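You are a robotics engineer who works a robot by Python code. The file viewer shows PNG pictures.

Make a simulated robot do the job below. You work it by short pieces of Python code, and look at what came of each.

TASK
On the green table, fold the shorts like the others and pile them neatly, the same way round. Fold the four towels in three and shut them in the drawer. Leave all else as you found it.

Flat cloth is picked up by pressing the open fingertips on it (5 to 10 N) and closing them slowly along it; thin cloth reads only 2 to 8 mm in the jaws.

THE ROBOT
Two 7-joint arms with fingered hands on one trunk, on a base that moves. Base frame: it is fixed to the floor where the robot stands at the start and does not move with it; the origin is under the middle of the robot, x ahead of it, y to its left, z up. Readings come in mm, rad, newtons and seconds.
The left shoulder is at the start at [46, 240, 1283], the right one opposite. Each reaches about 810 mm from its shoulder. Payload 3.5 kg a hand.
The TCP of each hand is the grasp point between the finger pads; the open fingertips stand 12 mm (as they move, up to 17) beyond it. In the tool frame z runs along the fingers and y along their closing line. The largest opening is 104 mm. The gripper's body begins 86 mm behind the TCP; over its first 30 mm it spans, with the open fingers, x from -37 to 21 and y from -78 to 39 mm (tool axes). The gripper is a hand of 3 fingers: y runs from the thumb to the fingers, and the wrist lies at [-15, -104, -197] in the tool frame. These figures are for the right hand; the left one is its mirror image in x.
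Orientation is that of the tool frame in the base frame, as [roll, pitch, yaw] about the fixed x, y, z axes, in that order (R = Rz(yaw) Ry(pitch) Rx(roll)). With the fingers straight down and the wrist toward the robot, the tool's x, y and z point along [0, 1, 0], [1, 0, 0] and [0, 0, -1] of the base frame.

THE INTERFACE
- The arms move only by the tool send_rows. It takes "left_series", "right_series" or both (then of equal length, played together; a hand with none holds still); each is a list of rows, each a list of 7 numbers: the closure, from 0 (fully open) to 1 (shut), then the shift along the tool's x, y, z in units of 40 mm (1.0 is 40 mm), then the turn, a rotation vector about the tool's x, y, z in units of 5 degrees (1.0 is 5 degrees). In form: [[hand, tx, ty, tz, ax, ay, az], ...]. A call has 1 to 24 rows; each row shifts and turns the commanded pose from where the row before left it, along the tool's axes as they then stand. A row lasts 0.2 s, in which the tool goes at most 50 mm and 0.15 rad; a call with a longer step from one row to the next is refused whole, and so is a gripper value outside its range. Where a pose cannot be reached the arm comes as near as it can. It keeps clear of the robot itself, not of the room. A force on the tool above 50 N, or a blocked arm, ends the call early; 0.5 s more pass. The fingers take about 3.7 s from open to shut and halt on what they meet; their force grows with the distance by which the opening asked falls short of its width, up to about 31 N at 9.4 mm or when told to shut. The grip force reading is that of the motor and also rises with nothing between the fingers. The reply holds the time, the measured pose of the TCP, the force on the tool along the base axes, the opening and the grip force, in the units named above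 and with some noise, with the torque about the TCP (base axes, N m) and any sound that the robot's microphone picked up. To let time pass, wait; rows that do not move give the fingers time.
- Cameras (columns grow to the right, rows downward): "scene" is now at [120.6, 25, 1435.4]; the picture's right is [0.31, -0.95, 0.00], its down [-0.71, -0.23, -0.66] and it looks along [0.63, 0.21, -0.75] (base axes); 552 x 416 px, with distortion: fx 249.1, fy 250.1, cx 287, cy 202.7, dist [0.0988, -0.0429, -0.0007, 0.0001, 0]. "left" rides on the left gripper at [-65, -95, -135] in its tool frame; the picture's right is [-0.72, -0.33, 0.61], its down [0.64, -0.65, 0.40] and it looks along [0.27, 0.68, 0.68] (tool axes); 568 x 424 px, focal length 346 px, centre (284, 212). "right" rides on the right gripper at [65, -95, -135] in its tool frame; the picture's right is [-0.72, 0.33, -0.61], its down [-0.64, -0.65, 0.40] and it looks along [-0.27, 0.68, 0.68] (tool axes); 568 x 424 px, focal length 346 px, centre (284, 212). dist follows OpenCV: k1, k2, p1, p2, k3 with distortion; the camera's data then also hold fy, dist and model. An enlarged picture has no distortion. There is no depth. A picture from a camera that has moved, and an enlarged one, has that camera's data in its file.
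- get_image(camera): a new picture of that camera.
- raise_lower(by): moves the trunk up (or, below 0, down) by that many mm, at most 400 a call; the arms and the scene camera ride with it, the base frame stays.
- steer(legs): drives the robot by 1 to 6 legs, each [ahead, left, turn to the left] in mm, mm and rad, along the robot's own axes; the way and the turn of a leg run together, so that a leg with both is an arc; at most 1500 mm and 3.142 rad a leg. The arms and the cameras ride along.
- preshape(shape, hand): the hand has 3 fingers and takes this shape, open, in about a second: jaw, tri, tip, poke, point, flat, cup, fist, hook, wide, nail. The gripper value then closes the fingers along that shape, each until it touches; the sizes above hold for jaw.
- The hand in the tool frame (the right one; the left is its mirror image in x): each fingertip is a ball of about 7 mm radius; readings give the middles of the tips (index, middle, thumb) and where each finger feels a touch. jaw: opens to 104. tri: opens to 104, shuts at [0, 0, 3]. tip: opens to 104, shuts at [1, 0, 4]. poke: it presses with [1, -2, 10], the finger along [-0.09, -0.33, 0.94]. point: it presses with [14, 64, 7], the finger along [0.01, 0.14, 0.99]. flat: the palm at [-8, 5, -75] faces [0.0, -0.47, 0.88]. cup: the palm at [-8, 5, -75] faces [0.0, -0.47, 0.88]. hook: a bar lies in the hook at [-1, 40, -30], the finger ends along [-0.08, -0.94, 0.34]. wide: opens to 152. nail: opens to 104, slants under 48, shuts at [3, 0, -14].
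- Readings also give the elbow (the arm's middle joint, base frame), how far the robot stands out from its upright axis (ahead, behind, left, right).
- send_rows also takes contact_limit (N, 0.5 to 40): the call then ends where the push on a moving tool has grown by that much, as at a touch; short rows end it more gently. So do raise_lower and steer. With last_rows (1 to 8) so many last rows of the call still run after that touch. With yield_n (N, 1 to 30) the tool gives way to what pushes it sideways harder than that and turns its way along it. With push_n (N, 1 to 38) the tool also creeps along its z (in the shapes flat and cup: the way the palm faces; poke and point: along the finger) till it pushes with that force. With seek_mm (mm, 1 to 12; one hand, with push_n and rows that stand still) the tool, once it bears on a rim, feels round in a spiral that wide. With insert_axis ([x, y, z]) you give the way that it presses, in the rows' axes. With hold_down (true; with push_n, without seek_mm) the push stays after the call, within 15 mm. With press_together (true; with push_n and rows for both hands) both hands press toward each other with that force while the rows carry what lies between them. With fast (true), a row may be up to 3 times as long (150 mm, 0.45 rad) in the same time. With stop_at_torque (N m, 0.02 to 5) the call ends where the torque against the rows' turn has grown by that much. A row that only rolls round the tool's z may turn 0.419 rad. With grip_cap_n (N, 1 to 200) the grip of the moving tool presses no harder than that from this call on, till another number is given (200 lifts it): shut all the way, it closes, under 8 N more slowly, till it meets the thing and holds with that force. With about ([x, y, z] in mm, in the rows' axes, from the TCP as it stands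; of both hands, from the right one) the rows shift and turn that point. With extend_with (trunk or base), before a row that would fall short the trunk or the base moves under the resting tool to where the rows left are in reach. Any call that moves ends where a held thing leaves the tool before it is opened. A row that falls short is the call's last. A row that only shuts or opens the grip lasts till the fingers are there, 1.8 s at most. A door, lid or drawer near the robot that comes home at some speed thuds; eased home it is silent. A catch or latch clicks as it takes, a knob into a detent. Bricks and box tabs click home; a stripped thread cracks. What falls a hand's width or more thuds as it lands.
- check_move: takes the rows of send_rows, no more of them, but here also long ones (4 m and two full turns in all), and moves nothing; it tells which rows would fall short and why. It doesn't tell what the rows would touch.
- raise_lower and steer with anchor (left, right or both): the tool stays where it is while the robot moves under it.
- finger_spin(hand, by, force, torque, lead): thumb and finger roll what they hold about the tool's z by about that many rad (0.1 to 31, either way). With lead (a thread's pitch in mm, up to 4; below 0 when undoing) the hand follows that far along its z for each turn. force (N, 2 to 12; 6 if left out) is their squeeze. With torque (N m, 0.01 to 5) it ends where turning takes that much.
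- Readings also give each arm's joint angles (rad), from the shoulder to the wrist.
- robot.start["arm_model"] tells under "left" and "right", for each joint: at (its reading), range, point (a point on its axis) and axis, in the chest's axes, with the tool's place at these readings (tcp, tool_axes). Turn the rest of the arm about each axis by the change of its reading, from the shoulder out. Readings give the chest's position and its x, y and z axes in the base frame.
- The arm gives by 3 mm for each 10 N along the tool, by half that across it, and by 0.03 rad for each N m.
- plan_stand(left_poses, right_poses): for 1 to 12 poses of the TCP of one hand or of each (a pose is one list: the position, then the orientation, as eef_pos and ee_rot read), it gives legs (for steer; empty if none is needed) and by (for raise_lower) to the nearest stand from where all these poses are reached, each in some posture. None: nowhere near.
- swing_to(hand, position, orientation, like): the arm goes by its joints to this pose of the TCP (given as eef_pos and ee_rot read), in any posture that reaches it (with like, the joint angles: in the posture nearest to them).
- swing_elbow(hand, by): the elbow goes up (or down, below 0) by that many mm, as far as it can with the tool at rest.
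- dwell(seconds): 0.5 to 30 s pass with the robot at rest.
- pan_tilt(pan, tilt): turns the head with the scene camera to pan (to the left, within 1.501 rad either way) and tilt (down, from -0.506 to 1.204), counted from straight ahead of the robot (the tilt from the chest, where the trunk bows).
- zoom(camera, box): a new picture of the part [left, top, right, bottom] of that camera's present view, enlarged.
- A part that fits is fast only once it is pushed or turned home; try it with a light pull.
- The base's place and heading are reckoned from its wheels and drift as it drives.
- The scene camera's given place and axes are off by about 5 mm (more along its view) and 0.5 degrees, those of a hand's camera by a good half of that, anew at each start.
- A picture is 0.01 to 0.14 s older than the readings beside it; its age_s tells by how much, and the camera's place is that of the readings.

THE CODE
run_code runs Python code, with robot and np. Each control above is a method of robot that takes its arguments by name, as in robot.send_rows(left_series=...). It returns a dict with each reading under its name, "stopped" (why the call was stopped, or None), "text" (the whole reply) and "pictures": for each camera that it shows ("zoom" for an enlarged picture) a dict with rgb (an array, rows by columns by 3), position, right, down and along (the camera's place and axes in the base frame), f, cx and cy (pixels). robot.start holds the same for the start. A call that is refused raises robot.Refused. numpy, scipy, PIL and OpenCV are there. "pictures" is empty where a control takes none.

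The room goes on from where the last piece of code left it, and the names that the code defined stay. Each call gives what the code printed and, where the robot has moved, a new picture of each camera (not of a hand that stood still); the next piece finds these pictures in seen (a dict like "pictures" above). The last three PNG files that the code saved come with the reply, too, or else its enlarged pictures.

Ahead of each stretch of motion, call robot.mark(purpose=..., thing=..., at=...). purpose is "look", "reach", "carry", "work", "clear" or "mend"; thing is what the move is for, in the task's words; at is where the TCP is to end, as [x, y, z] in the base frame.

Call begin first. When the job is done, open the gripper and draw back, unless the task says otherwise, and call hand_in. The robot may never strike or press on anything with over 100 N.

Request:
begin()

```text
The code runs in /workdir/runs/start0.
t: 0.0
left_eef_pos: [466.0, 322.9, 879.3]
left_ee_rot: [3.142, 0.002, 1.571]
left_ft_force: [0.0, 0.0, 0.0]
left_moment: [0.0, 0.0, 0.0]
left_width: 103.7
left_grasp_force: 0.0
left_shape: jaw
left_fingertips: [[-5.6, 57.1, 3.2], [10.6, 59.4, 4.2], [0.4, -59.0, 2.1]]
left_joint angles: [0.185, 0.726, -0.29, 1.876, 0.463, -1.129, 0.464]
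left_elbow: [100.0, 434.0, 1057.0]
right_eef_pos: [508.7, -142.3, 919.9]
right_ee_rot: [3.142, 0.0, 1.573]
right_ft_force: [0.0, 0.0, 0.0]
right_moment: [0.0, 0.0, 0.0]
right_width: 103.7
right_grasp_force: 0.0
right_shape: jaw
right_fingertips: [[6.4, 57.7, 3.4], [-11.3, 58.6, 4.1], [0.2, -58.6, 1.7]]
right_joint angles: [1.635, 0.55, -2.135, 1.812, -2.499, 0.988, -1.407]
right_elbow: [316.0, -377.0, 1266.0]
trunk travel left (down, up): [-379.0, 375.0]
robot x, y, heading: [2.1, 4.7, 0.0]
stands out: [580.0, 240.0, 510.0, 450.0]
chest position: [26.3, 0.0, 1284.9]
chest axes: [[0.9973, 0.0, -0.073], [0.0, 1.0, 0.0], [0.073, 0.0, 0.9973]]
head pan, tilt: [0.316, 0.846]
at 0 s; pictures: scene, right, left
```

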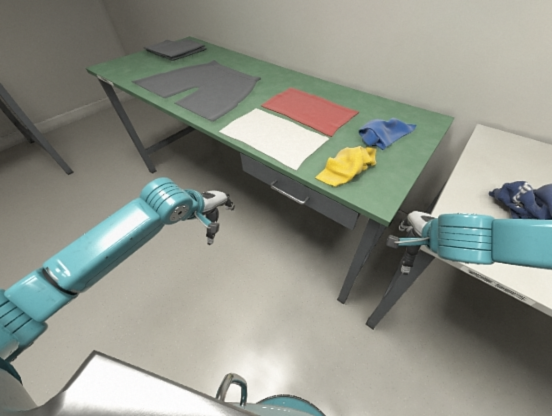

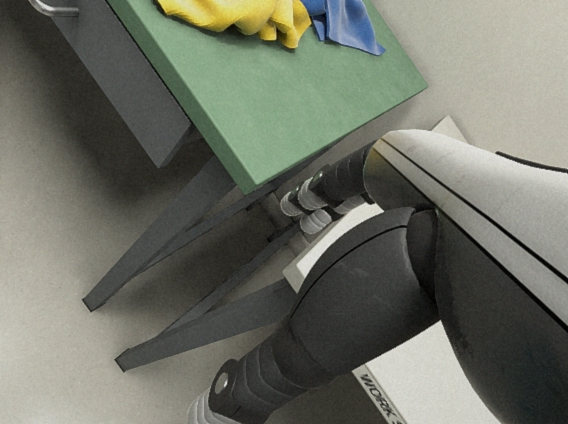

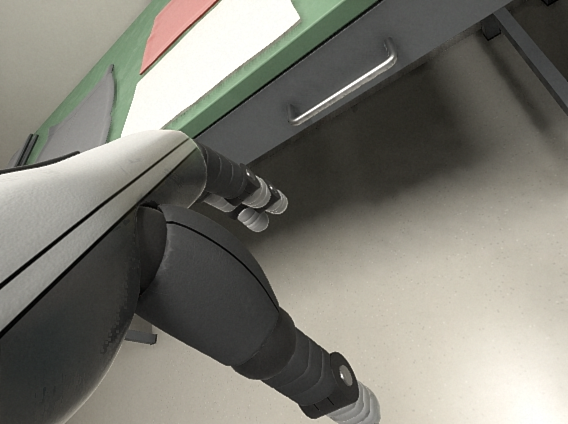

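```python
import numpy as np, json
print(robot.start.keys())
for k,v in robot.start['pictures'].items():
    print(k,{a:(b if a!='rgb' else b.shape) for a,b in v.items()})
print(robot.start['arm_model'])
r=robot.zoom(camera='scene',box=[80,20,280,170])
print({a:(b if a!='rgb' else b.shape) for a,b in r['pictures']['zoom'].items()})
r=robot.zoom(camera='scene',box=[210,70,450,250])
r=robot.zoom(camera='scene',box=[130,20,222,89])
```

```text
dict_keys(['stopped', 'text', 't', 'left_eef_pos', 'left_ee_rot', 'left_ft_force', 'left_moment', 'left_width', 'left_grasp_force', 'left_shape', 'left_fingertips', 'left_joint angles', 'left_elbow', 'right_eef_pos', 'right_ee_rot', 'right_ft_force', 'right_moment', 'right_width', 'right_grasp_force', 'right_shape', 'right_fingertips', 'right_joint angles', 'right_elbow', 'trunk travel left (down, up)', 'robot x, y, heading', 'stands out', 'chest position', 'chest axes', 'head pan, tilt', 'pictures', 'arm_model'])
scene {'position': array([ 120.6,   25. , 1435.4]), 'right': array([ 0.3105, -0.9506,  0.    ]), 'down': array([-0.7122, -0.2326, -0.6623]), 'along': array([ 0.6295,  0.2056, -0.7493]), 'f': 249.1, 'cx': 287.0, 'cy': 202.7, 'fy': 250.1, 'dist': array([ 0.0988, -0.0429, -0.0007,  0.0001,  0.    ]), 'model': 'radial', 'age_s': 0.034, 'rgb': (416, 552, 3)}
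right {'position': array([ 413.4,  -78. , 1054.3]), 'right': array([ 0.3264, -0.7188,  0.6138]), 'down': array([-0.6523, -0.6412, -0.4039]), 'along': array([ 0.684 , -0.2685, -0.6783]), 'f': 345.9, 'cx': 284.0, 'cy': 212.0, 'age_s': 0.042, 'rgb': (424, 568, 3)}
left {'position': array([ 370.8,  258.5, 1014.5]), 'right': array([-0.3269, -0.7208, -0.6113]), 'down': array([-0.6527,  0.6399, -0.4055]), 'along': array([ 0.6834,  0.2664, -0.6797]), 'f': 345.9, 'cx': 284.0, 'cy': 212.0, 'age_s': 0.027, 'rgb': (424, 568, 3)}
{'left': {'at': [0.1857, 0.72571, -0.29042, 1.87623, 0.46234, -1.1301, 0.46356], 'range': [[-1.15192, 2.96706], [-0.40143, 2.56563], [-2.56563, 2.56563], [0.03491, 2.51327], [-2.86234, 2.86234], [-2.00713, 2.00713], [-3.00197, 3.00197]], 'point': [[20.0, 173.5, 0.0], [20.0, 240.5, 0.0], [32.5, 300.6, -66.5], [89.7, 434.5, -222.0], [181.2, 414.9, -223.4], [349.7, 338.4, -183.3], [385.9, 338.3, -224.7]], 'axis': [[0.0, -1.0, 0.0], [0.9828, 0.0, 0.1846], [-0.1381, -0.6636, 0.7352], [-0.164, -0.7168, -0.6778], [-0.89, 0.4038, -0.2118], [-0.3366, -0.8951, -0.2925], [-0.6579, 0.0013, 0.7531]], 'slides': [False, False, False, False, False, False, False], 'tcp': [468.1, 323.0, -372.5], 'tool_axes': [[-0.0002, 1.0, -0.0019], [0.9974, 0.0003, 0.0722], [0.0722, -0.0019, -0.9974]]}, 'right': {'at': [1.63607, 0.54978, -2.13506, 1.81218, -2.49931, 0.98873, -1.40639], 'range': [[-1.15192, 2.96706], [-0.40143, 2.56563], [-2.56563, 2.56563], [0.03491, 2.51327], [-2.86234, 2.86234], [-2.00713, 2.00713], [-3.00197, 3.00197]], 'point': [[20.0, -173.5, 0.0], [20.0, -240.5, 0.0], [97.0, -287.8, 5.0], [290.3, -377.4, 2.3], [340.3, -313.6, -44.5], [389.2, -157.5, -139.8], [425.4, -157.5, -181.2]], 'axis': [[0.0, -1.0, 0.0], [0.0653, 0.0, -0.9979], [0.8508, -0.5226, 0.0557], [0.2237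, 0.456, 0.8614], [0.2583, 0.8245, -0.5035], [-0.7421, -0.1643, -0.6498], [0.6586, 0.0009, -0.7525]], 'slides': [False, False, False, False, False, False, False], 'tcp': [507.8, -142.3, -328.9], 'tool_axes': [[-0.0011, 1.0, 0.0002], [0.9973, 0.0011, 0.0732], [0.0732, 0.0003, -0.9973]]}}
{'position': array([ 120.6,   25. , 1435.4]), 'right': array([ 0.3105, -0.9506,  0.    ]), 'down': array([-0.7122, -0.2326, -0.6623]), 'along': array([ 0.6295,  0.2056, -0.7493]), 'f': 719.0, 'cx': 571.3, 'cy': 505.9, 'age_s': 0.034, 'rgb': (417, 552, 3)}
at 0 s; pictures: 002_zoom.png, 003_zoom.png, 004_zoom.png
```

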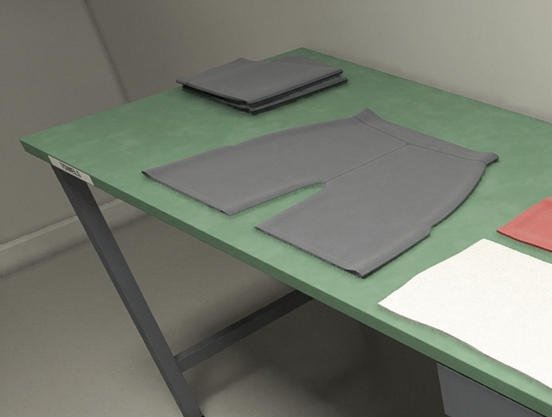

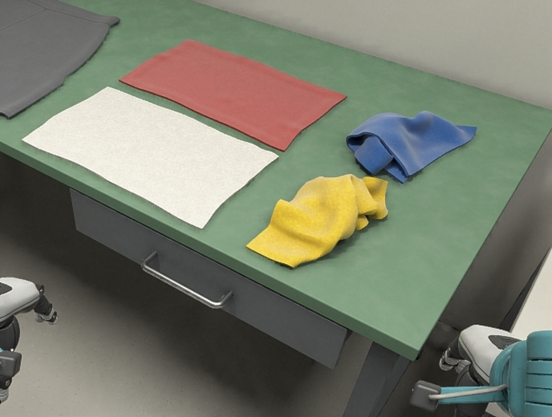

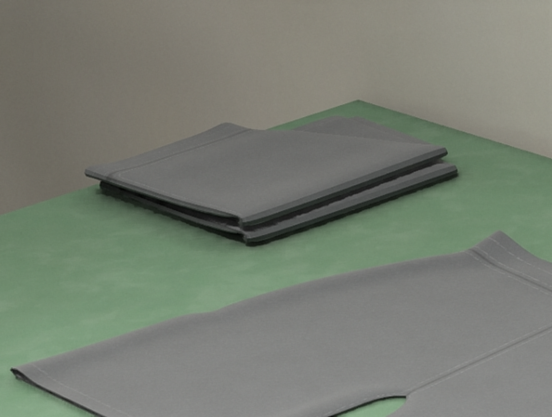

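```python
import cv2
from PIL import Image, ImageDraw
from scipy.spatial.transform import Rotation as Rot
def ray(p,u,v):
    if 'dist' in p and p['dist'] is not None:
        K=np.array([[p['f'],0,p['cx']],[0,p.get('fy',p['f']),p['cy']],[0,0,1]])
        x,y=cv2.undistortPoints(np.array([[[u,v]]],float),K,np.array(p['dist'],float))[0,0]
    else:
        x=(u-p['cx'])/p['f'];y=(v-p['cy'])/p.get('fy',p['f'])
    d=x*np.array(p['right'])+y*np.array(p['down'])+np.array(p['along'])
    return np.array(p['position'],float),d/np.linalg.norm(d)
def onz(p,u,v,z):
    o,d=ray(p,u,v); return o+d*(z-o[2])/d[2]
def tri(*obs):
    A=np.zeros((3,3));b=np.zeros(3)
    rs=[ray(*o) for o in obs]
    for o,d in rs:
        M=np.eye(3)-np.outer(d,d);A+=M;b+=M@o
    X=np.linalg.solve(A,b)
    return X.round(1),[round(float(np.linalg.norm(np.cross(X-o,d))),1) for o,d in rs]
def proj(p,X):
    X=np.atleast_2d(np.array(X,float))-np.array(p['position'])
    z=X@np.array(p['along']);x=X@np.array(p['right'])/z;y=X@np.array(p['down'])/z
    if 'dist' in p and p['dist'] is not None:
        k1,k2,p1,p2,k3=p['dist'];r2=x*x+y*y;c=1+k1*r2+k2*r2*r2+k3*r2**3
        x,y=x*c+2*p1*x*y+p2*(r2+2*x*x),y*c+p1*(r2+2*y*y)+2*p2*x*y
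        bad=(r2>2.2)
    else: bad=np.zeros(len(x),bool)
    uv=np.stack([p['f']*x+p['cx'],p.get('fy',p['f'])*y+p['cy']],1)
    uv[(z<=0)|bad]=-1e4
    return uv
def save(a,name,scale=1):
    im=Image.fromarray(np.asarray(a).astype(np.uint8))
    if scale!=1: im=im.resize((int(im.width*scale),int(im.height*scale)),Image.LANCZOS)
    im.save(name)
S=robot.start['pictures']
z1=robot.zoom(camera='scene',box=[210,70,460,258])['pictures']['zoom']
save(z1['rgb'],'a.png',2)
save(S['right']['rgb'],'b.png',2)
save(S['left']['rgb'],'c.png',2)
```

```text
at 0 s; pictures: a.png, b.png, c.png
```

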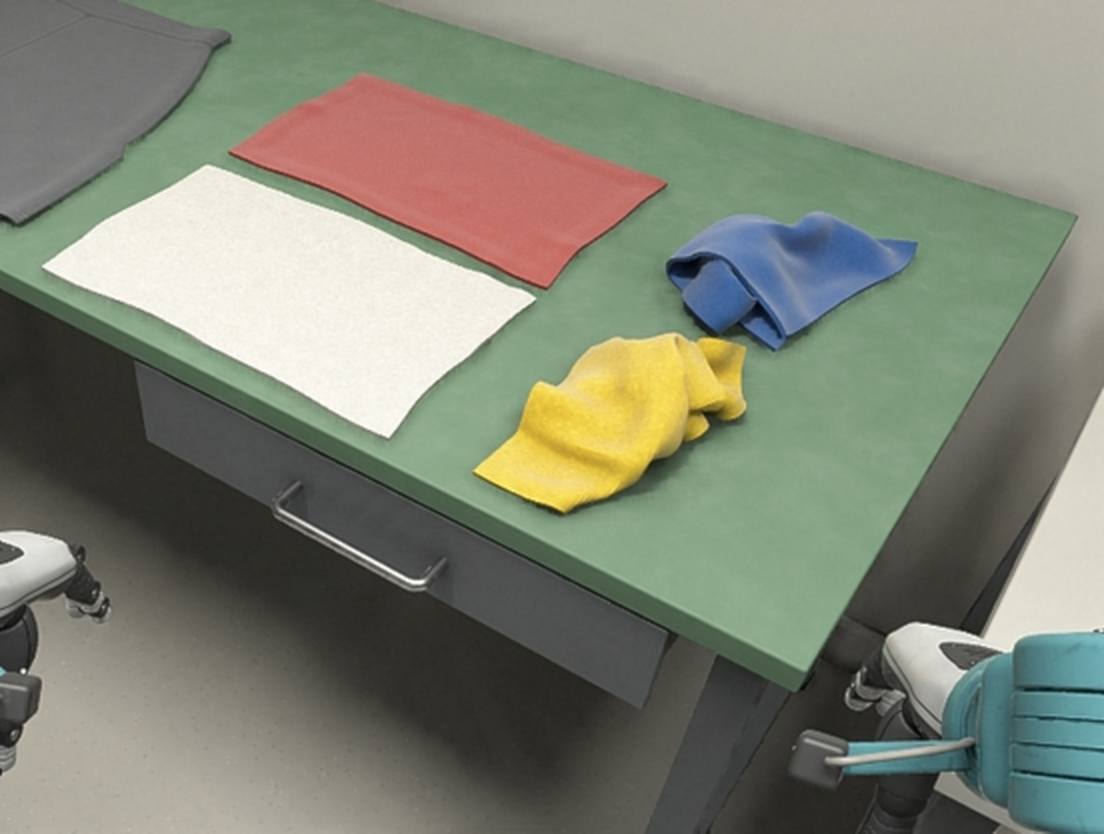

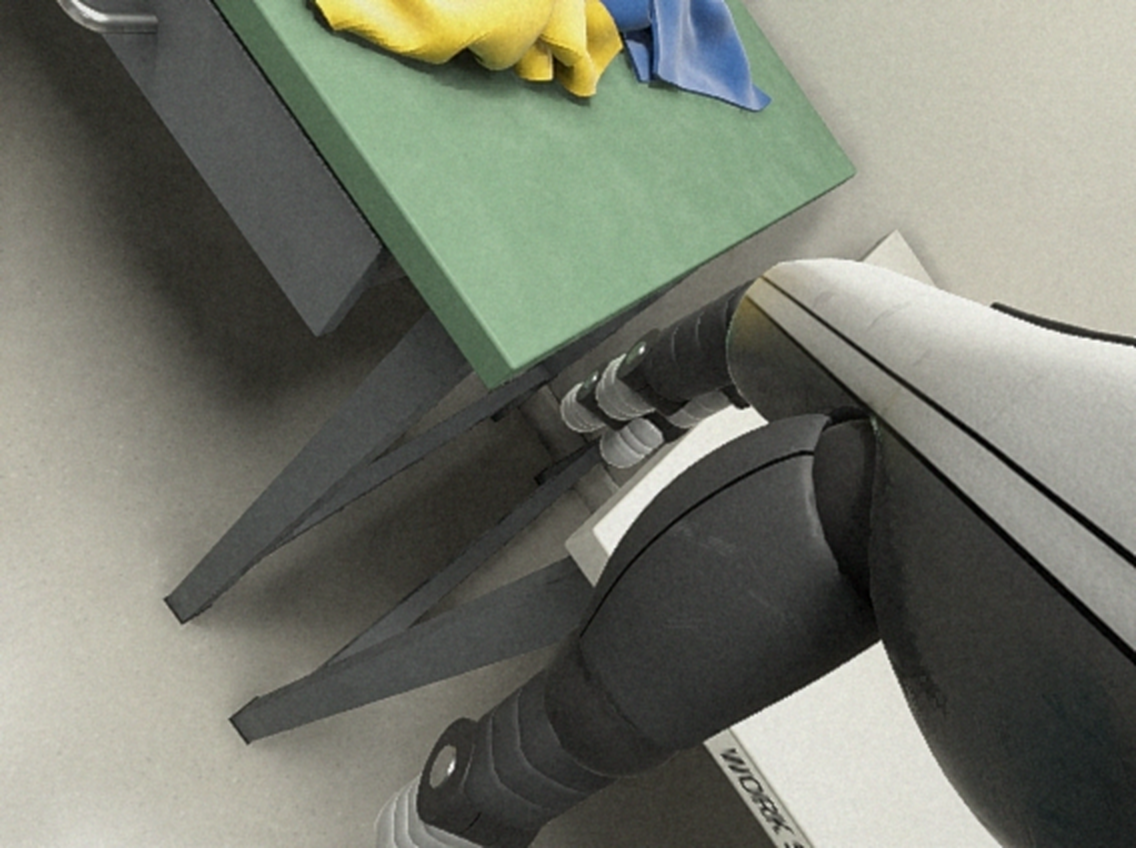

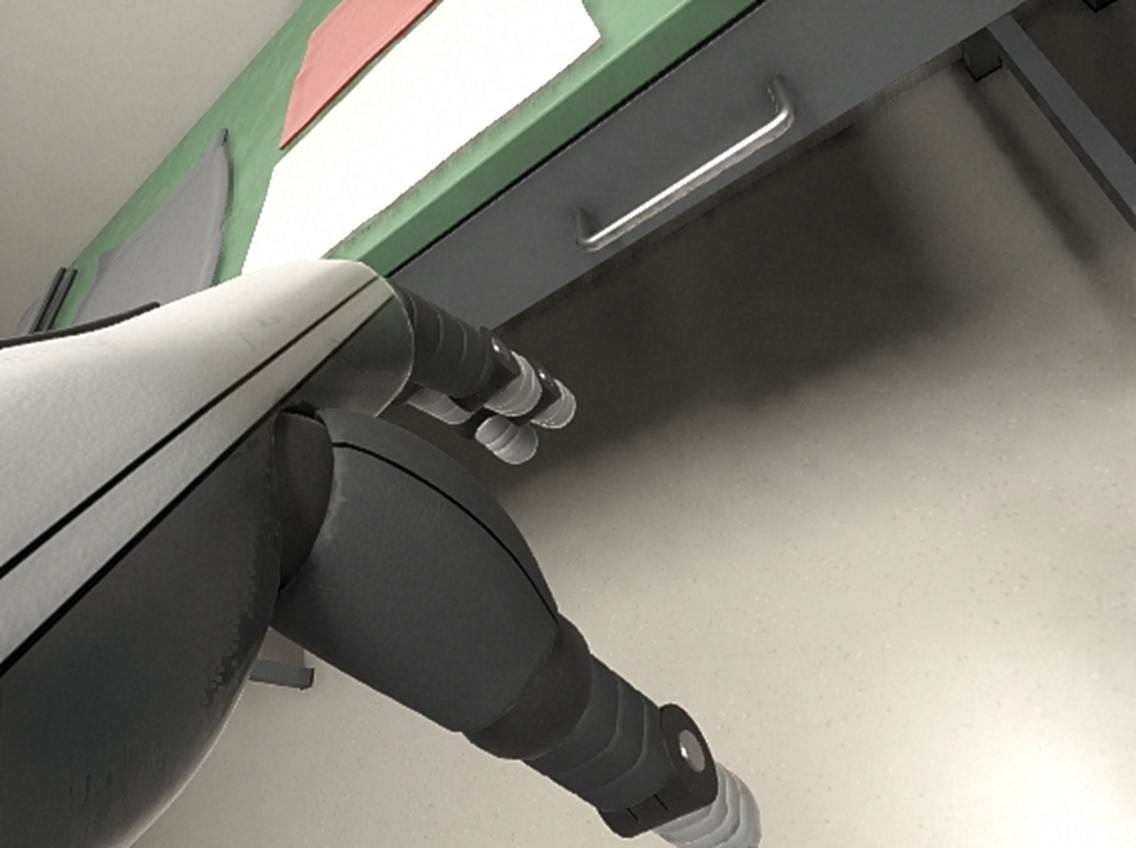

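```python
R_=S['right'];L_=S['left']
print('near right top',tri((z1,807/2,672/2),(R_,515/2,369/2)))
print('far right top',tri((z1,1078/2,215/2),(R_,855/2,173/2)))
print('near right bot',tri((z1,795/2,692/2),(R_,490/2,389/2)))
print('drawer r bot',tri((z1,642/2,708/2),(R_,319/2,336/2)))
print('white corner',tri((z1,389/2,437/2),(L_,601/2,39/2)))
print('red corner',tri((z1,230/2,152/2),(L_,281/2,149/2)))
print('handle L root',tri((z1,298/2,485/2),(L_,580/2,211/2)))
print('handle R root',tri((z1,443/2,562/2),(L_,778/2,80/2)))
print('handle L',tri((z1,276/2,510/2),(L_,586/2,247/2)))
print('handle R',tri((z1,417/2,586/2),(L_,789/2,117/2)))
print('blue',tri((z1,917/2,242/2),(R_,771/2,101/2)))
```

```text
near right top (array([ 707. , -143.5,  767.2]), [1.8, 1.8])
far right top (array([1388.5, -379.4,  799. ]), [6.7, 6.7])
near right bot (array([ 732.9, -149.3,  711.5]), [1.8, 1.8])
drawer r bot (array([740. , -42. , 630.3]), [1.4, 1.4])
white corner (array([805.6, 209. , 813.8]), [3.9, 3.9])
red corner (array([1210.7,  508.2,  811.5]), [8.0, 8.0])
handle L root (array([798.9, 288.8, 742.2]), [3.8, 3.8])
handle R root (array([754.6, 145.8, 736.8]), [2.4, 2.4])
handle L (array([770.8, 300.1, 735.6]), [2.6, 2.6])
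handle R (array([723.1, 159.5, 735.5]), [2.5, 2.5])
blue (array([1260.9, -212.7,  811.7]), [6.0, 6.0])
at 0 s; pictures: none, as the robot has not moved
```

```python
sc=S['scene']
zA=robot.zoom(camera='scene',box=[80,20,280,170])['pictures']['zoom']
for Z in (780,810):
    a=onz(z1,807/2,672/2,Z);b=onz(z1,1078/2,215/2,Z);c=onz(zA,20,139,Z);d=onz(zA,302,48,Z)
    print(Z,a,b,c,d,np.linalg.norm(a-b),np.linalg.norm(a-c),np.linalg.norm(c-d),np.linalg.norm(b-d))
    for u,v in ((a,b),(a,c),(c,d),(b,d)): print(np.degrees(np.arctan2(*(v-u)[1::-1])))
    print('R',onz(R_,515/2,369/2,Z),onz(R_,855/2,173/2,Z))
print('feet',onz(sc,342,303,0),onz(R_,184/2,622/2,0),onz(sc,370,328,0),onz(R_,248/2,742/2,0), onz(sc,155,172,0))
```

```text
780 [ 695.15634332 -138.44721308  780.        ] [1428.73748703 -384.94183191  780.        ] [1323.34526483 1703.08131937  780.        ] [2055.26748189 1445.38088325  780.        ] 773.8868725570198 1945.7257404219747 775.963688971497 1934.5855049853951
-18.573145380695475
71.16427769973137
-19.39651322940869
71.10362960959812
R [ 694.68021135 -142.28213622  780.        ] [1458.74933772 -408.66603959  780.        ]
810 [ 668.85684637 -130.96565008  810.        ] [1368.85935976 -366.17732939  810.        ] [1268.29131618 1626.26954094  810.        ] [1966.71083792 1380.36497465  810.        ] 738.4633050002444 1856.6629204453811 740.4450581061552 1846.0326133931433
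-18.57314538069548
71.16427769973137
-19.396513229408683
71.10362960959812
R [ 663.91679049 -135.25164374  810.        ] [1344.42020855 -372.50132509  810.        ]
feet [ 711.75772577 -106.12723549    0.        ] [ 707.15440317 -127.27740449    0.        ] [ 633.24527362 -263.92561936    0.        ] [ 627.56716294 -289.93948286    0.        ] [1307.53496737 1578.34284667    0.        ]
at 0 s; pictures: 006_zoom.png
```

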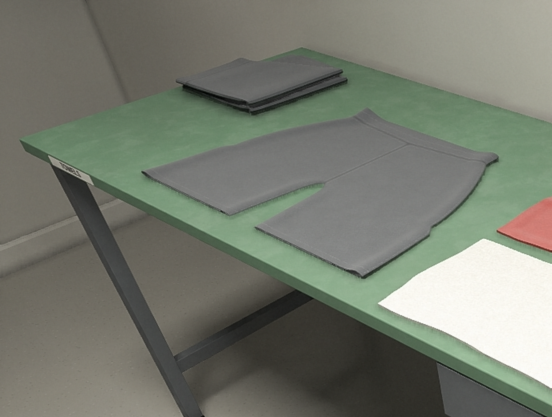

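```python
TH=np.radians(-18.9);T0=np.array([669.,-131.]);ZT=810.
def T2B(a,b,z=None):
    p=T0+a*np.array([np.cos(TH),np.sin(TH)])+b*np.array([-np.sin(TH),np.cos(TH)])
    return np.array([p[0],p[1],ZT if z is None else z])
def B2T(P):
    d=np.array(P[:2])-T0
    return np.array([d@[np.cos(TH),np.sin(TH)],d@[-np.sin(TH),np.cos(TH)],P[2]])
def topview(ps,a0,a1,b0,b1,res=1.0,z=None,grid=50,name=None):
    # picture: up = +a (deeper), left = +b
    if isinstance(ps,dict): ps=[ps]
    H=int((a1-a0)/res);W=int((b1-b0)/res)
    aa=a1-(np.arange(H)+.5)*res;bb=b1-(np.arange(W)+.5)*res
    A,B=np.meshgrid(aa,bb,indexing='ij')
    c,s=np.cos(TH),np.sin(TH)
    X=np.stack([T0[0]+A*c-B*s,T0[1]+A*s+B*c,np.full(A.shape,ZT if z is None else z)],-1).reshape(-1,3)
    out=np.zeros((H,W,3),np.uint8)
    for p in ps:
        uv=proj(p,X).reshape(H,W,2).astype(np.float32)
        im=cv2.remap(np.ascontiguousarray(p['rgb']),uv[...,0],uv[...,1],cv2.INTER_CUBIC)
        h,w=p['rgb'].shape[:2]
        m=(uv[...,0]>1)&(uv[...,0]<w-2)&(uv[...,1]>1)&(uv[...,1]<h-2)
        out[m]=im[m]
    raw=out.copy()
    if grid:
        im=Image.fromarray(out);d=ImageDraw.Draw(im,'RGBA')
        for a in range(int(np.ceil(a0/grid)*grid),int(a1)+1,grid):
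            y=(a1-a)/res;d.line([(0,y),(W,y)],fill=(0,255,255,70 if a%100 else 120));d.text((2,y-11),str(a),fill=(255,255,0,255))
        for b in range(int(np.ceil(b0/grid)*grid),int(b1)+1,grid):
            x=(b1-b)/res;d.line([(x,0),(x,H)],fill=(0,255,255,70 if b%100 else 120));d.text((x+2,2),str(b),fill=(255,255,0,255))
        out=np.array(im)
    if name: save(out,name)
    return raw
def zm(box,cam='scene'):
    return robot.zoom(camera=cam,box=[int(x) for x in box])['pictures']['zoom']
zP=zm([130,20,222,89]);zl=zm([80,55,130,93])
topview([sc,zA,z1,zP],-100,800,-50,1950,res=1.5,grid=100,name='a.png')
save(zl['rgb'],'b.png');save(zP['rgb'],'c.png',2)
```

```text
at 0 s; pictures: a.png, b.png, c.png
```

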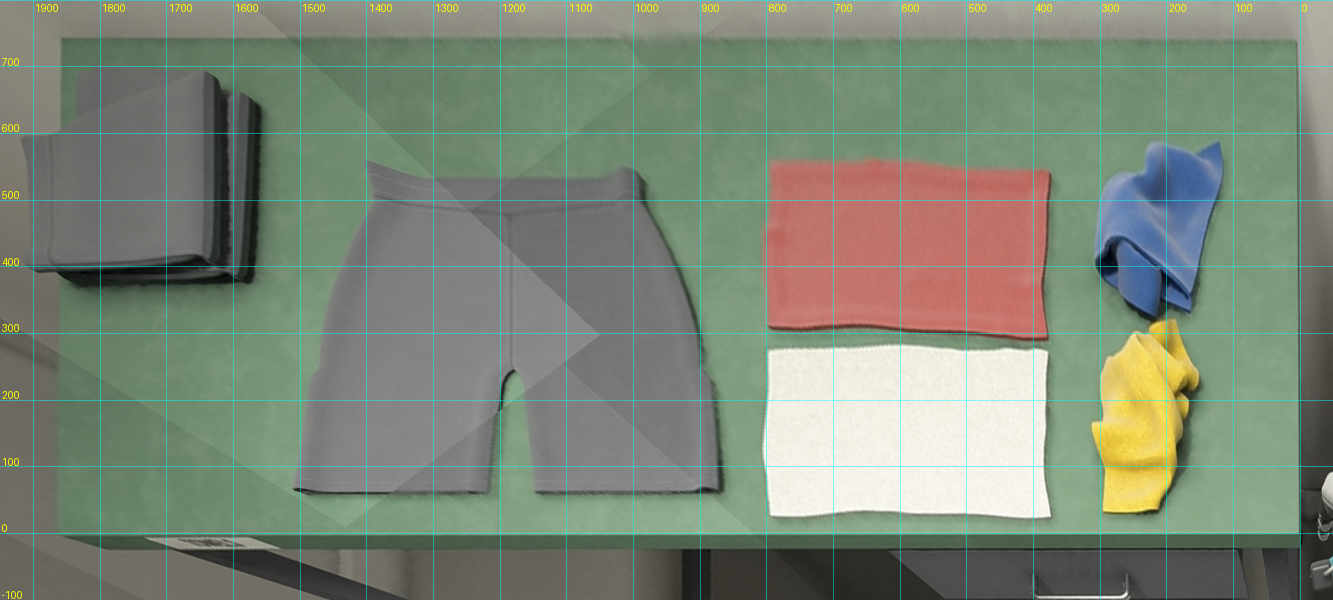

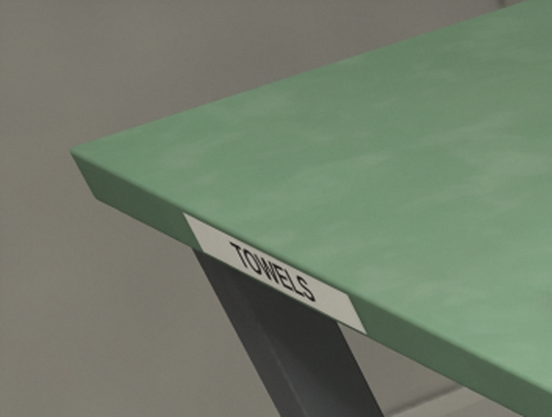

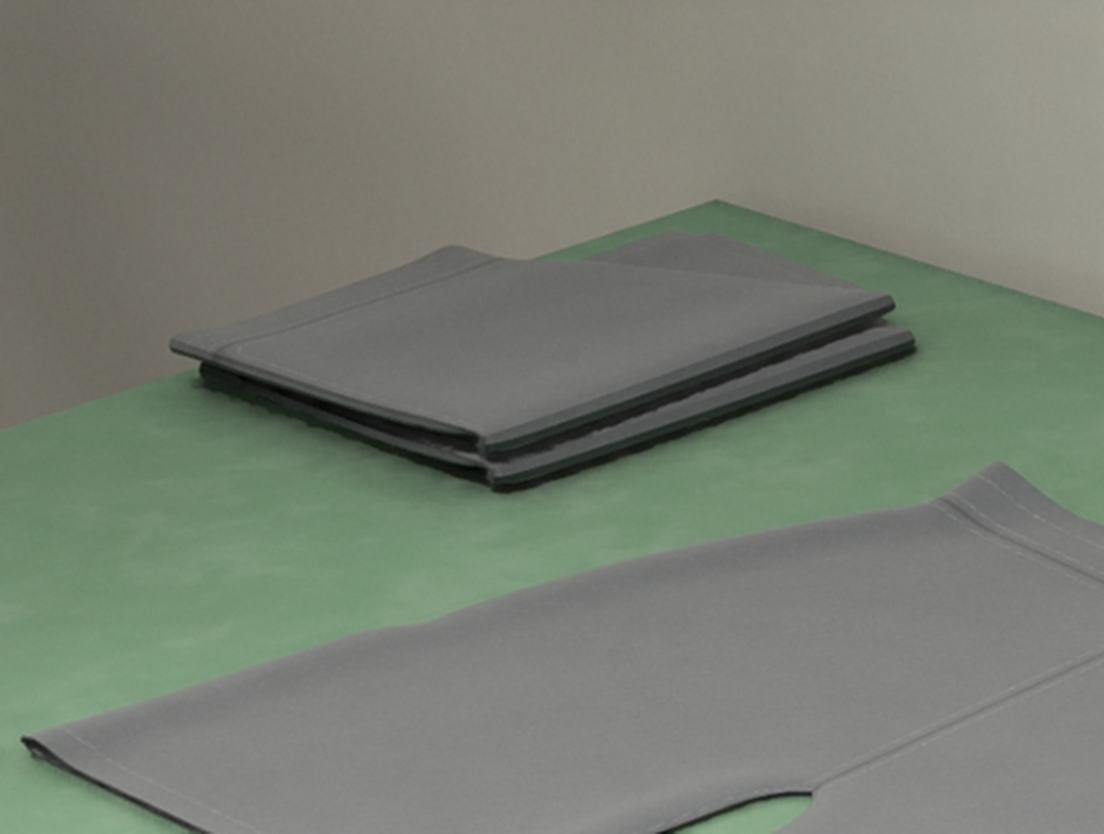

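```python
zW=zm([0,40,180,176]);save(zW['rgb'],'a.png',2)
zB=zm([180,330,380,415]);save(zB['rgb'],'b.png',2)
topview([sc],-1500,1200,-800,3500,res=4,z=0,grid=200,name='c.png')
for z in (200,300,400,600): print(z,onz(sc,288,394,z),onz(sc,233,374,z))
for z in (1250,1300,1350): print(z,onz(sc,95,350,z),onz(sc,240,405,z))
def Rdown(yaw=0,pitch=0,roll=0):
    # tool pointing down, closing line turned by yaw (deg, from table's +a); pitch>0 leans fingers forward
    R0=np.array([[0,1,0],[1,0,0],[0,0,-1.]])
    return Rot.from_euler('z',TH+np.radians(yaw)).as_matrix()@Rot.from_euler('y',-np.radians(pitch)).as_matrix()@Rot.from_euler('x',np.radians(roll)).as_matrix()@R0
def pose(a,b,z,R): return list(map(float,T2B(a,b,z)))+list(map(float,Rot.from_matrix(R).as_euler('xyz')))
print(robot.plan_stand(left_poses=[pose(510,1350,815,Rdown())],right_poses=[pose(510,1200,815,Rdown())]))
```

```text
200 [227.0534212   55.77407497 200.        ] [218.16053015 285.86990729 200.        ]
300 [218.43650188  53.28305384 300.        ] [210.26344984 264.75367714 300.        ]
400 [209.81958257  50.79203272 400.        ] [202.36636953 243.63744698 400.        ]
600 [192.58574394  45.80999047 600.        ] [186.57220891 201.40498668 600.        ]
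1250 [ 121.07898435  152.70455043 1250.        ] [ 123.74280441   53.94870665 1250.        ]
1300 [ 120.94980842  118.26427253 1300.        ] [ 122.89523041   46.14161209 1300.        ]
1350 [ 120.82063249   83.82399464 1350.        ] [ 122.0476564    38.33451752 1350.        ]
{'stopped': None, 'text': 'legs: [[1050.0, 1125.0, 0.0], [0.0, 0.0, -0.262]]\nby: -100.0', 'legs': [[1050.0, 1125.0, 0.0], [0.0, 0.0, -0.262]], 'by': -100.0, 'pictures': {}}
at 0 s; pictures: scene, a.png, b.png, c.png
```

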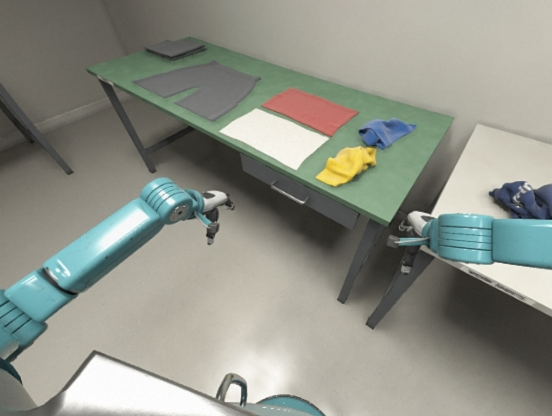

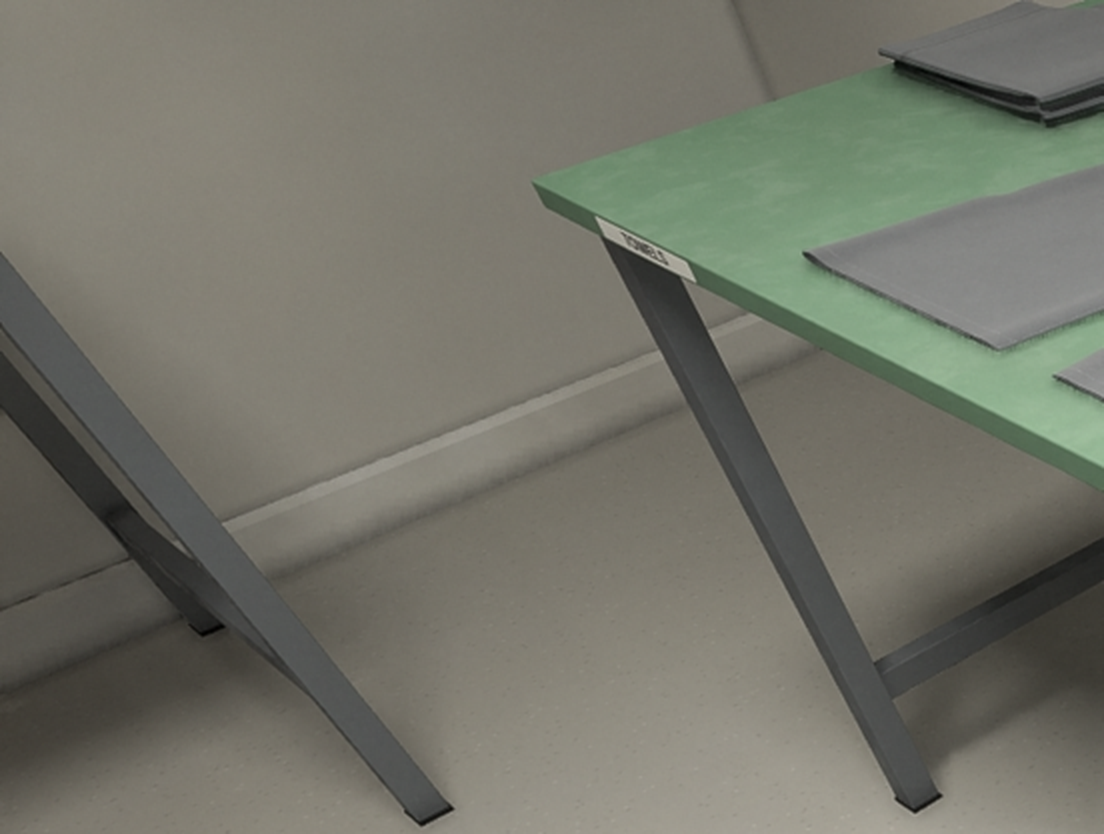

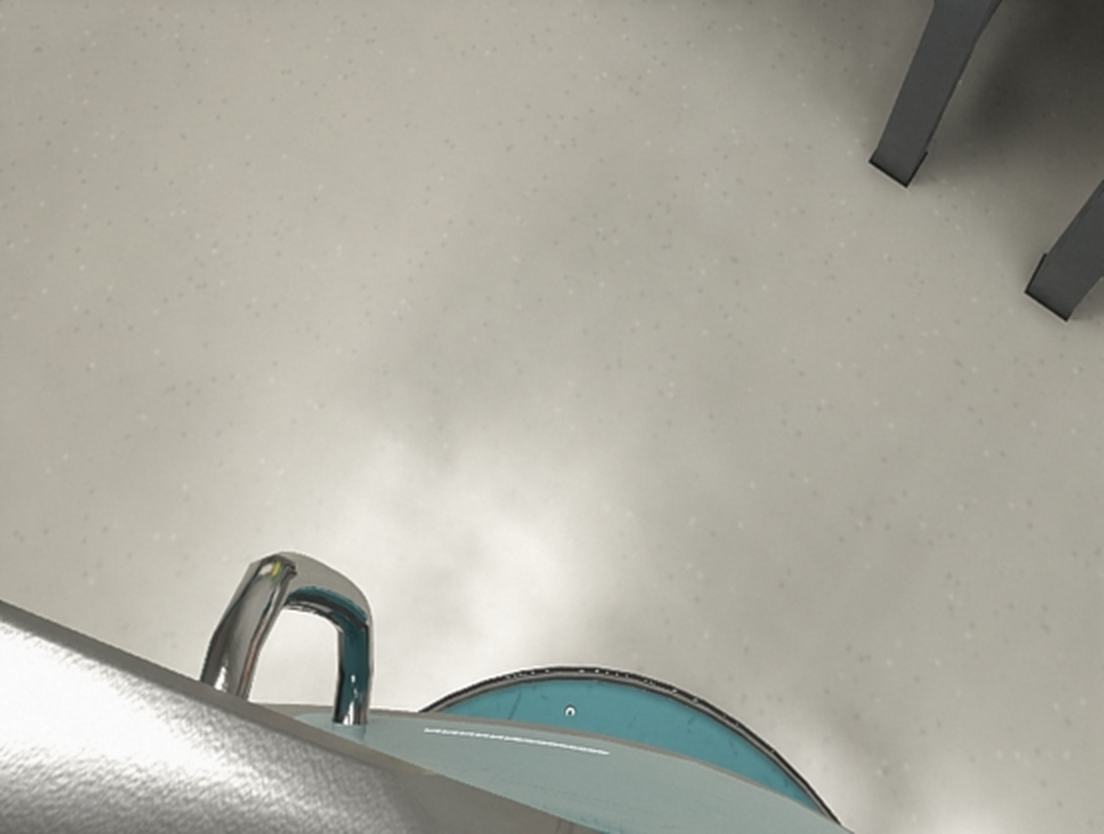

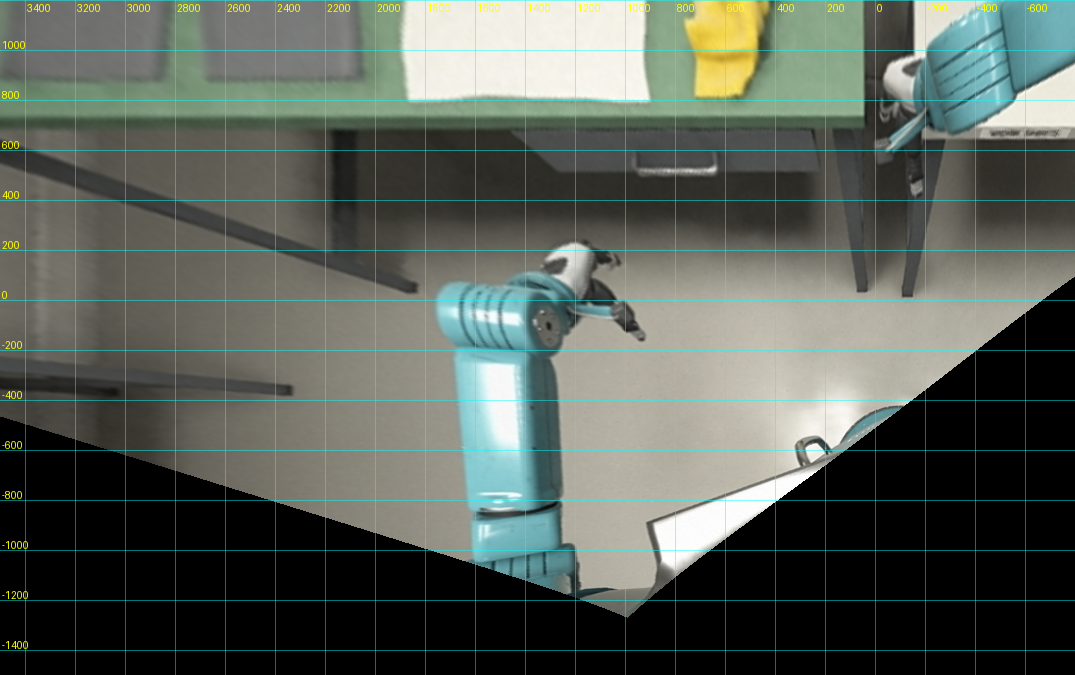

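```python
for z in (200,600,810,900,1000,1100): print(z,onz(zB,620/2,738/2,z).round(),onz(zB,400/2,712/2,z).round(),onz(zB,290/2,552/2,z).round())
def Rb(yaw=0,pitch=0,roll=0): return Rot.from_euler('z',-TH).as_matrix()@Rdown(yaw,pitch,roll)
for pitch in (0,30,50):
  for x in (600,700,800,900):
    p=[x,200,830]+list(map(float,Rot.from_matrix(Rb(0,pitch)).as_euler('xyz')))
    r=robot.plan_stand(left_poses=[p]);print(pitch,x,r['legs'],r['by'])
for x in (60,120,180,240,300,400):
    r=robot.check_move(left_series=[[0,0,x/40,50/40,0,0,0]]);print(466+x,r['text'])
```

```text
200 [194.  27. 200.] [160. 176. 200.] [221. 290. 200.]
600 [170.  26. 600.] [147. 127. 600.] [188. 204. 600.]
810 [158.  26. 810.] [140. 101. 810.] [171. 159. 810.]
900 [152.  26. 900.] [138.  90. 900.] [164. 140. 900.]
1000 [ 146.   26. 1000.] [ 134.   78. 1000.] [ 156.  118. 1000.]
1100 [ 140.   26. 1100.] [ 131.   66. 1100.] [ 148.   97. 1100.]
0 600 [] -100.0
0 700 [] -300.0
0 800 [[150.0, 0.0, 0.0]] -200.0
0 900 [[225.0, 0.0, 0.0]] -200.0
30 600 [] -100.0
30 700 [] -200.0
30 800 [] -300.0
30 900 [[150.0, 0.0, 0.0]] -300.0
50 600 [] -100.0
50 700 [] -200.0
50 800 [] -300.0
50 900 [[75.0, 0.0, 0.0]] -300.0
526 every row is in reach
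left fingertips at the last pose, as now bent (base frame): [[584.0, 317.0, 826.0], [585.0, 334.0, 825.0], [467.0, 323.0, 827.0]]
586 every row is in reach
left fingertips at the last pose, as now bent (base frame): [[644.0, 317.0, 826.0], [645.0, 334.0, 825.0], [527.0, 323.0, 827.0]]
646 every row is in reach
left fingertips at the last pose, as now bent (base frame): [[704.0, 317.0, 826.0], [705.0, 334.0, 825.0], [587.0, 323.0, 827.0]]
706 left hand would fall short: row 1 (row 1: the arm is stretched; short by 38.0 mm and 0.0 rad; the last pose is in reach with the trunk moved by -150.0 mm; with extend_with the robot looks for a place from which the rows are in reach)
left fingertips at the last pose, as now bent (base frame): [[764.0, 317.0, 826.0], [765.0, 334.0, 825.0], [647.0, 323.0, 827.0]]
766 left hand would fall short: row 1 (row 1: the arm is stretched; short by 95.0 mm and 0.0 rad; the last pose is in reach with the trunk moved by -300.0 mm; with extend_with the robot looks for a place from which the rows are in reach)
left fingertips at the last pose, as now bent (base frame): [[824.0, 317.0, 826.0], [825.0, 334.0, 825.0], [707.0, 323.0, 827.0]]
866 left hand would fall short: row 1 (row 1: the arm is stretched; short by 192.0 mm and 0.0 rad; no clear posture reaches the last pose from here; it does with the base 100.0 mm ahead and 0.0 to the left and the trunk moved by -300.0; with extend_with the robot looks for a place from which the rows are in reach)
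left fingertips at the last pose, as now bent (base frame): [[924.0, 317.0, 826.0], [925.0, 334.0, 825.0], [807.0, 323.0, 827.0]]
at 0 s; pictures: scene
```

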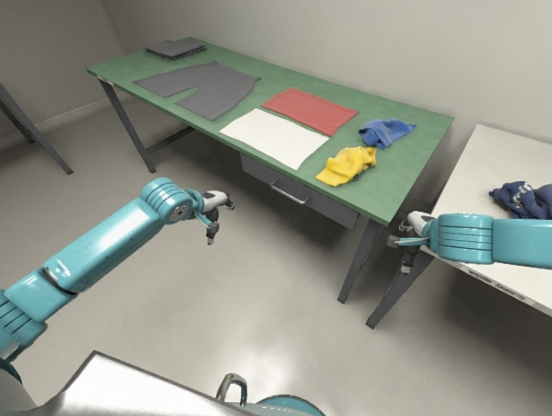

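```python
from scipy.optimize import least_squares
from scipy.spatial.transform import Slerp
from scipy.interpolate import PchipInterpolator, CubicSpline
AM=robot.start['arm_model']
ST=dict(robot.start)
def upd(r):
    for k,v in r.items():
        if k not in('pictures',): ST[k]=v
    return r
def rv(w):
    t=np.linalg.norm(w)
    if t<1e-12: return np.eye(3)
    k=w/t;K=np.array([[0,-k[2],k[1]],[k[2],0,-k[0]],[-k[1],k[0],0]])
    return np.eye(3)+np.sin(t)*K+(1-np.cos(t))*K@K
def fk(h,q):
    m=AM[h];R=np.eye(3);t=np.zeros(3);pts=[];axs=[]
    for i in range(7):
        p=np.array(m['point'][i]);ax=np.array(m['axis'][i]);ax=ax/np.linalg.norm(ax)
        pts.append(R@p+t);axs.append(R@ax)
        Ri=rv(ax*(q[i]-m['at'][i]));t=t+R@(p-Ri@p);R=R@Ri
    return R@np.array(m['tcp'])+t,R@np.array(m['tool_axes']).T,np.array(pts),np.array(axs)
def ik(h,p,R,q0,it=60):
    q=np.array(q0,float);lo,hi=np.array(AM[h]['range']).T;lo=lo+.05;hi=hi-.05;lo[3]=0.3
    for _ in range(it):
        P,Q,pts,axs=fk(h,q)
        e=np.r_[p-P,300*Rot.from_matrix(R@Q.T).as_rotvec()]
        if np.linalg.norm(e)<0.5: break
        J=np.vstack([np.cross(axs,P-pts).T,300*axs.T])
        for k in range(3):
            dq=J.T@np.linalg.solve(J@J.T+400*np.eye(6),e)
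            blk=((q<=lo+1e-6)&(dq<0))|((q>=hi-1e-6)&(dq>0))
            if not blk.any(): break
            J[:,blk]=0
        dq*=min(1,0.3/np.abs(dq).max());q=np.clip(q+dq,lo,hi)
    return q,np.linalg.norm(e),pts
def cur(h): return np.array(ST[h+'_eef_pos'],float),Rot.from_euler('xyz',ST[h+'_ee_rot']).as_matrix()
def chest(): return np.array(ST['chest position'],float),np.array(ST['chest axes'],float).T
def base_T():
    x,y,h=ST['robot x, y, heading'];t=B2T([x,y,0]);return t[0],t[1],np.degrees(h-TH)
def show(r=None):
    if r is not None: upd(r);print('stopped:',r['stopped'], [l for l in r['text'].split('\n') if 'sound' in l or 'touch' in l or 'short' in l or 'heard' in l])
    for h in('left','right'):
        print(h,B2T(ST[h+'_eef_pos']).round(1),'F',ST[h+'_ft_force'],'w',ST[h+'_width'],'g',ST[h+'_grasp_force'],'elb',B2T(ST[h+'_elbow']).round(),'q',np.round(ST[h+'_joint angles'],2))
    print('base',np.round(base_T(),1),'chest',B2T(ST['chest position']).round(),np.round(ST['chest axes'][2],3),'t',ST['t'])
def chest_at(a,b,hd,fw=26,z=1285,tilt=0.073):
    Rz=Rot.from_euler('z',TH+np.radians(hd)).as_matrix()
    return T2B(a,b,0)+Rz@[fw,0,z],Rz@Rot.from_euler('y',tilt).as_matrix()
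def test(h,C,poses,q0=None,verbose=True):
    q=np.array(ST[h+'_joint angles'] if q0 is None else q0);out=[]
    for (a,b,z,R) in poses:
        q,e,pts=ik(h,C[1].T@(T2B(a,b,z)-C[0]),C[1].T@R,q)
        el=B2T(C[0]+C[1]@pts[3]);out.append(e)
        if verbose: print(h,(a,b,z),'err %.0f'%e,'q',q.round(2),'elbow',el.round())
    return out
for h in('left','right'):
    P,Q,pts,_=fk(h,ST[h+'_joint angles']);c=chest();print(c[0]+c[1]@P,cur(h)[0],Q.T@(pts[5]-P),np.linalg.norm(pts[3]-pts[1]),np.linalg.norm(pts[5]-pts[3]))
show()
for hd,bb in((-30,1020),(30,1250)):
    C=chest_at(-200,bb,hd,fw=45,z=1165,tilt=.12)
    far,near=('left','right') if hd<0 else ('right','left')
    yf,yn=(-70,70) if hd<0 else (70,-70)
    test(far,C,[(505,1015,822,Rdown(yf)),(505,1183,980,Rdown(yf)),(505,1350,830,Rdown(yf))])
    test(near,C,[(90,890,822,Rdown(yn)),(90,1183,1080,Rdown(yn)),(90,1475,830,Rdown(yn))])
```

```text
[465.8736375  323.0602812  879.10693364] [466.  322.9 879.3] [  15.06421105 -104.42728997 -197.28582756] 302.9489913401585 279.88015051662484
[ 508.34151403 -142.29717593  919.31211775] [ 508.7 -142.3  919.9] [ -15.03173561 -104.4543559  -197.27552816] 302.9999832889874 279.87431176786595
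left [-339.1  363.7  879.3] F [0.0, 0.0, 0.0] w 103.7 g 0.0 elb [-721.  350. 1057.] q [ 0.18  0.73 -0.29  1.88  0.46 -1.13  0.46]
right [-148.   -62.6  919.9] F [0.0, 0.0, 0.0] w 103.7 g 0.0 elb [-254. -347. 1266.] q [ 1.64  0.55 -2.13  1.81 -2.5   0.99 -1.41]
base [-674.9  -87.6   18.9] chest [-650.  -84. 1285.] [0.073 0.    0.997] t 0.0
left (505, 1015, 822) err 0 q [ 0.94  0.66 -0.53  1.04  1.24 -1.16 -0.74] elbow [ 235. 1247. 1013.]
left (505, 1183, 980) err 0 q [ 1.02  1.05 -0.35  1.17  1.49 -1.53 -0.8 ] elbow [ 227. 1348. 1084.]
left (505, 1350, 830) err 2 q [ 1.04  1.02 -0.35  0.3   1.52 -1.46 -1.65] elbow [ 232. 1338. 1083.]
right (90, 890, 822) err 0 q [ 2.02  0.06 -2.45  2.   -2.51  0.03 -2.18] elbow [ -11.  632. 1239.]
right (90, 1183, 1080) err 47 q [ 2.89 -0.35 -1.87  1.75 -2.81 -0.33 -0.82] elbow [-107.  839. 1415.]
right (90, 1475, 830) err 246 q [ 0.48 -0.35 -1.71  1.52 -2.81  0.77 -2.95] elbow [-118.  846.  905.]
right (505, 1015, 822) err 131 q [ 1.89  1.33 -2.52  1.58 -2.1   0.08 -2.95] elbow [ 200.  869. 1158.]
right (505, 1183, 980) err 104 q [ 2.38  1.09 -2.52  1.78 -1.65  0.53 -2.95] elbow [ 222.  917. 1244.]
right (505, 1350, 830) err 76 q [ 1.76  0.72 -2.16  1.31 -1.69  0.36 -2.95] elbow [ 277. 1063. 1195.]
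left (90, 890, 822) err 218 q [ 0.41 -0.35 -1.61  1.42  0.3  -1.15  0.03] elbow [-190. 1383.  889.]
left (90, 1183, 1080) err 0 q [ 1.5  -0.35 -1.07  1.8   1.31 -1.54  0.27] elbow [  35. 1518. 1124.]
left (90, 1475, 830) err 0 q [ 0.95  0.62 -1.15  1.97  1.37 -1.19 -0.62] elbow [-168. 1725.  997.]
at 0 s; pictures: none, as the robot has not moved
```

```python
def step(p0,R0,p1,R1,g):
    return [float(g)]+list(map(float,R0.T@(p1-p0)/40))+list(map(float,Rot.from_matrix(R0.T@R1).as_rotvec()/np.radians(5)))
def chk(h,seq):
    p,R=cur(h);rows=[]
    for (p1,R1) in seq:
        p1=np.array(p1,float);rows.append(step(p,R,p1,R1,0));p,R=p1,R1
    return robot.check_move(**{h+'_series':rows})['text']
for z in (810,):
  for y in (0,100,200):
    for x in (260,220,180,140,100):
        print(z,x,y,chk('left',[([350,300,z],Rb(-90)),([x+0,y+60,z],Rb(-120,20))])[:200].split('\n')[0])
```

```text
810 260 0 every row is in reach
810 220 0 every row is in reach
810 180 0 every row is in reach
810 140 0 every row is in reach
810 100 0 every row is in reach
810 260 100 every row is in reach
810 220 100 every row is in reach
810 180 100 every row is in reach
810 140 100 every row is in reach
810 100 100 every row is in reach
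810 260 200 every row is in reach
810 220 200 every row is in reach
810 180 200 every row is in reach
810 140 200 every row is in reach
810 100 200 every row is in reach
at 0 s; pictures: scene
```

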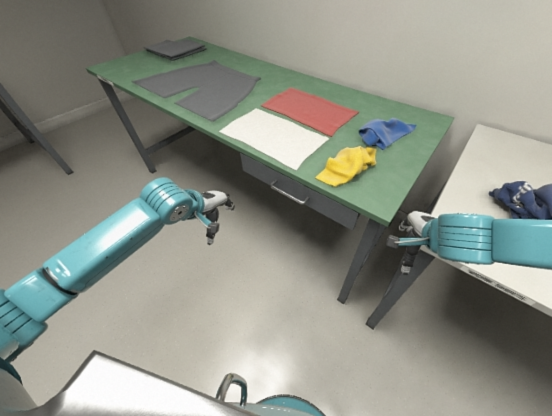

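```python
for z in (720,810,900,1000):
  for (x,y) in ((200,0),(150,0),(100,0),(50,0),(0,60),(0,120)):
        print(z,x,y,chk('left',[([350,300,z],Rb(-90)),([x,y,z],Rb(-120,30))]).split('\n')[0][:170])
```

```text
720 200 0 every row is in reach
720 150 0 every row is in reach
720 100 0 left hand would fall short: row 2 (row 2: the arm would meet the robot's body; short by 58.0 mm and 0.105 rad; the last pose is in reach with the trunk moved by -100.0 mm
720 50 0 left hand would fall short: row 2 (row 2: the arm would meet the robot's body; short by 115.0 mm and 0.192 rad; no clear posture reaches the last pose from here; it does 
720 0 60 left hand would fall short: row 2 (row 2: the arm would meet the robot's body; short by 124.0 mm and 0.209 rad; no clear posture reaches the last pose from here; it does 
720 0 120 left hand would fall short: row 2 (row 2: the arm would meet the robot's body; short by 71.0 mm and 0.122 rad; the last pose is in reach with the trunk moved by -100.0 mm
810 200 0 every row is in reach
810 150 0 every row is in reach
810 100 0 every row is in reach
810 50 0 left hand would fall short: row 2 (row 2: the arm would meet the robot's body; short by 55.0 mm and 0.105 rad; no clear posture reaches the last pose from here; it does w
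810 0 60 left hand would fall short: row 2 (row 2: the arm would meet the robot's body; short by 71.0 mm and 0.122 rad; no clear posture reaches the last pose from here; it does w
810 0 120 every row is in reach
900 200 0 every row is in reach
900 150 0 every row is in reach
900 100 0 left hand would fall short: row 2 (row 2: the arm would meet the robot's body; short by 17.0 mm and 0.035 rad; the last pose is in reach with the trunk moved by 50.0 mm; 
900 50 0 left hand would fall short: row 2 (row 2: the arm would meet the robot's body; short by 72.0 mm and 0.122 rad; no clear posture reaches the last pose from here; it does w
900 0 60 left hand would fall short: row 2 (row 2: the arm would meet the robot's body; short by 100.0 mm and 0.175 rad; no clear posture reaches the last pose from here; it does 
900 0 120 left hand would fall short: row 2 (row 2: the arm would meet the robot's body; short by 34.0 mm and 0.07 rad; the last pose is in reach with the trunk moved by 100.0 mm; 
1000 200 0 every row is in reach
1000 150 0 left hand would fall short: row 2 (row 2: the arm would meet the robot's body; short by 59.0 mm and 0.122 rad; the last pose is in reach with the trunk moved by 100.0 mm;
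1000 100 0 left hand would fall short: row 2 (row 2: the arm would meet the robot's body; short by 114.0 mm and 0.227 rad; the last pose is in reach with the trunk moved by 150.0 mm
1000 50 0 left hand would fall short: row 2 (row 2: joint 4 at its end (1 is at the shoulder); short by 172.0 mm and 0.297 rad; no clear posture reaches the last pose from here; it
1000 0 60 left hand would fall short: row 2 (row 2: joint 4 at its end (1 is at the shoulder); short by 206.0 mm and 0.349 rad; no clear posture reaches the last pose from here; it
1000 0 120 left hand would fall short: row 2 (row 2: joint 4 at its end (1 is at the shoulder); short by 167.0 mm and 0.314 rad; the last pose is in reach with the trunk moved by 20
at 0 s; pictures: scene
```

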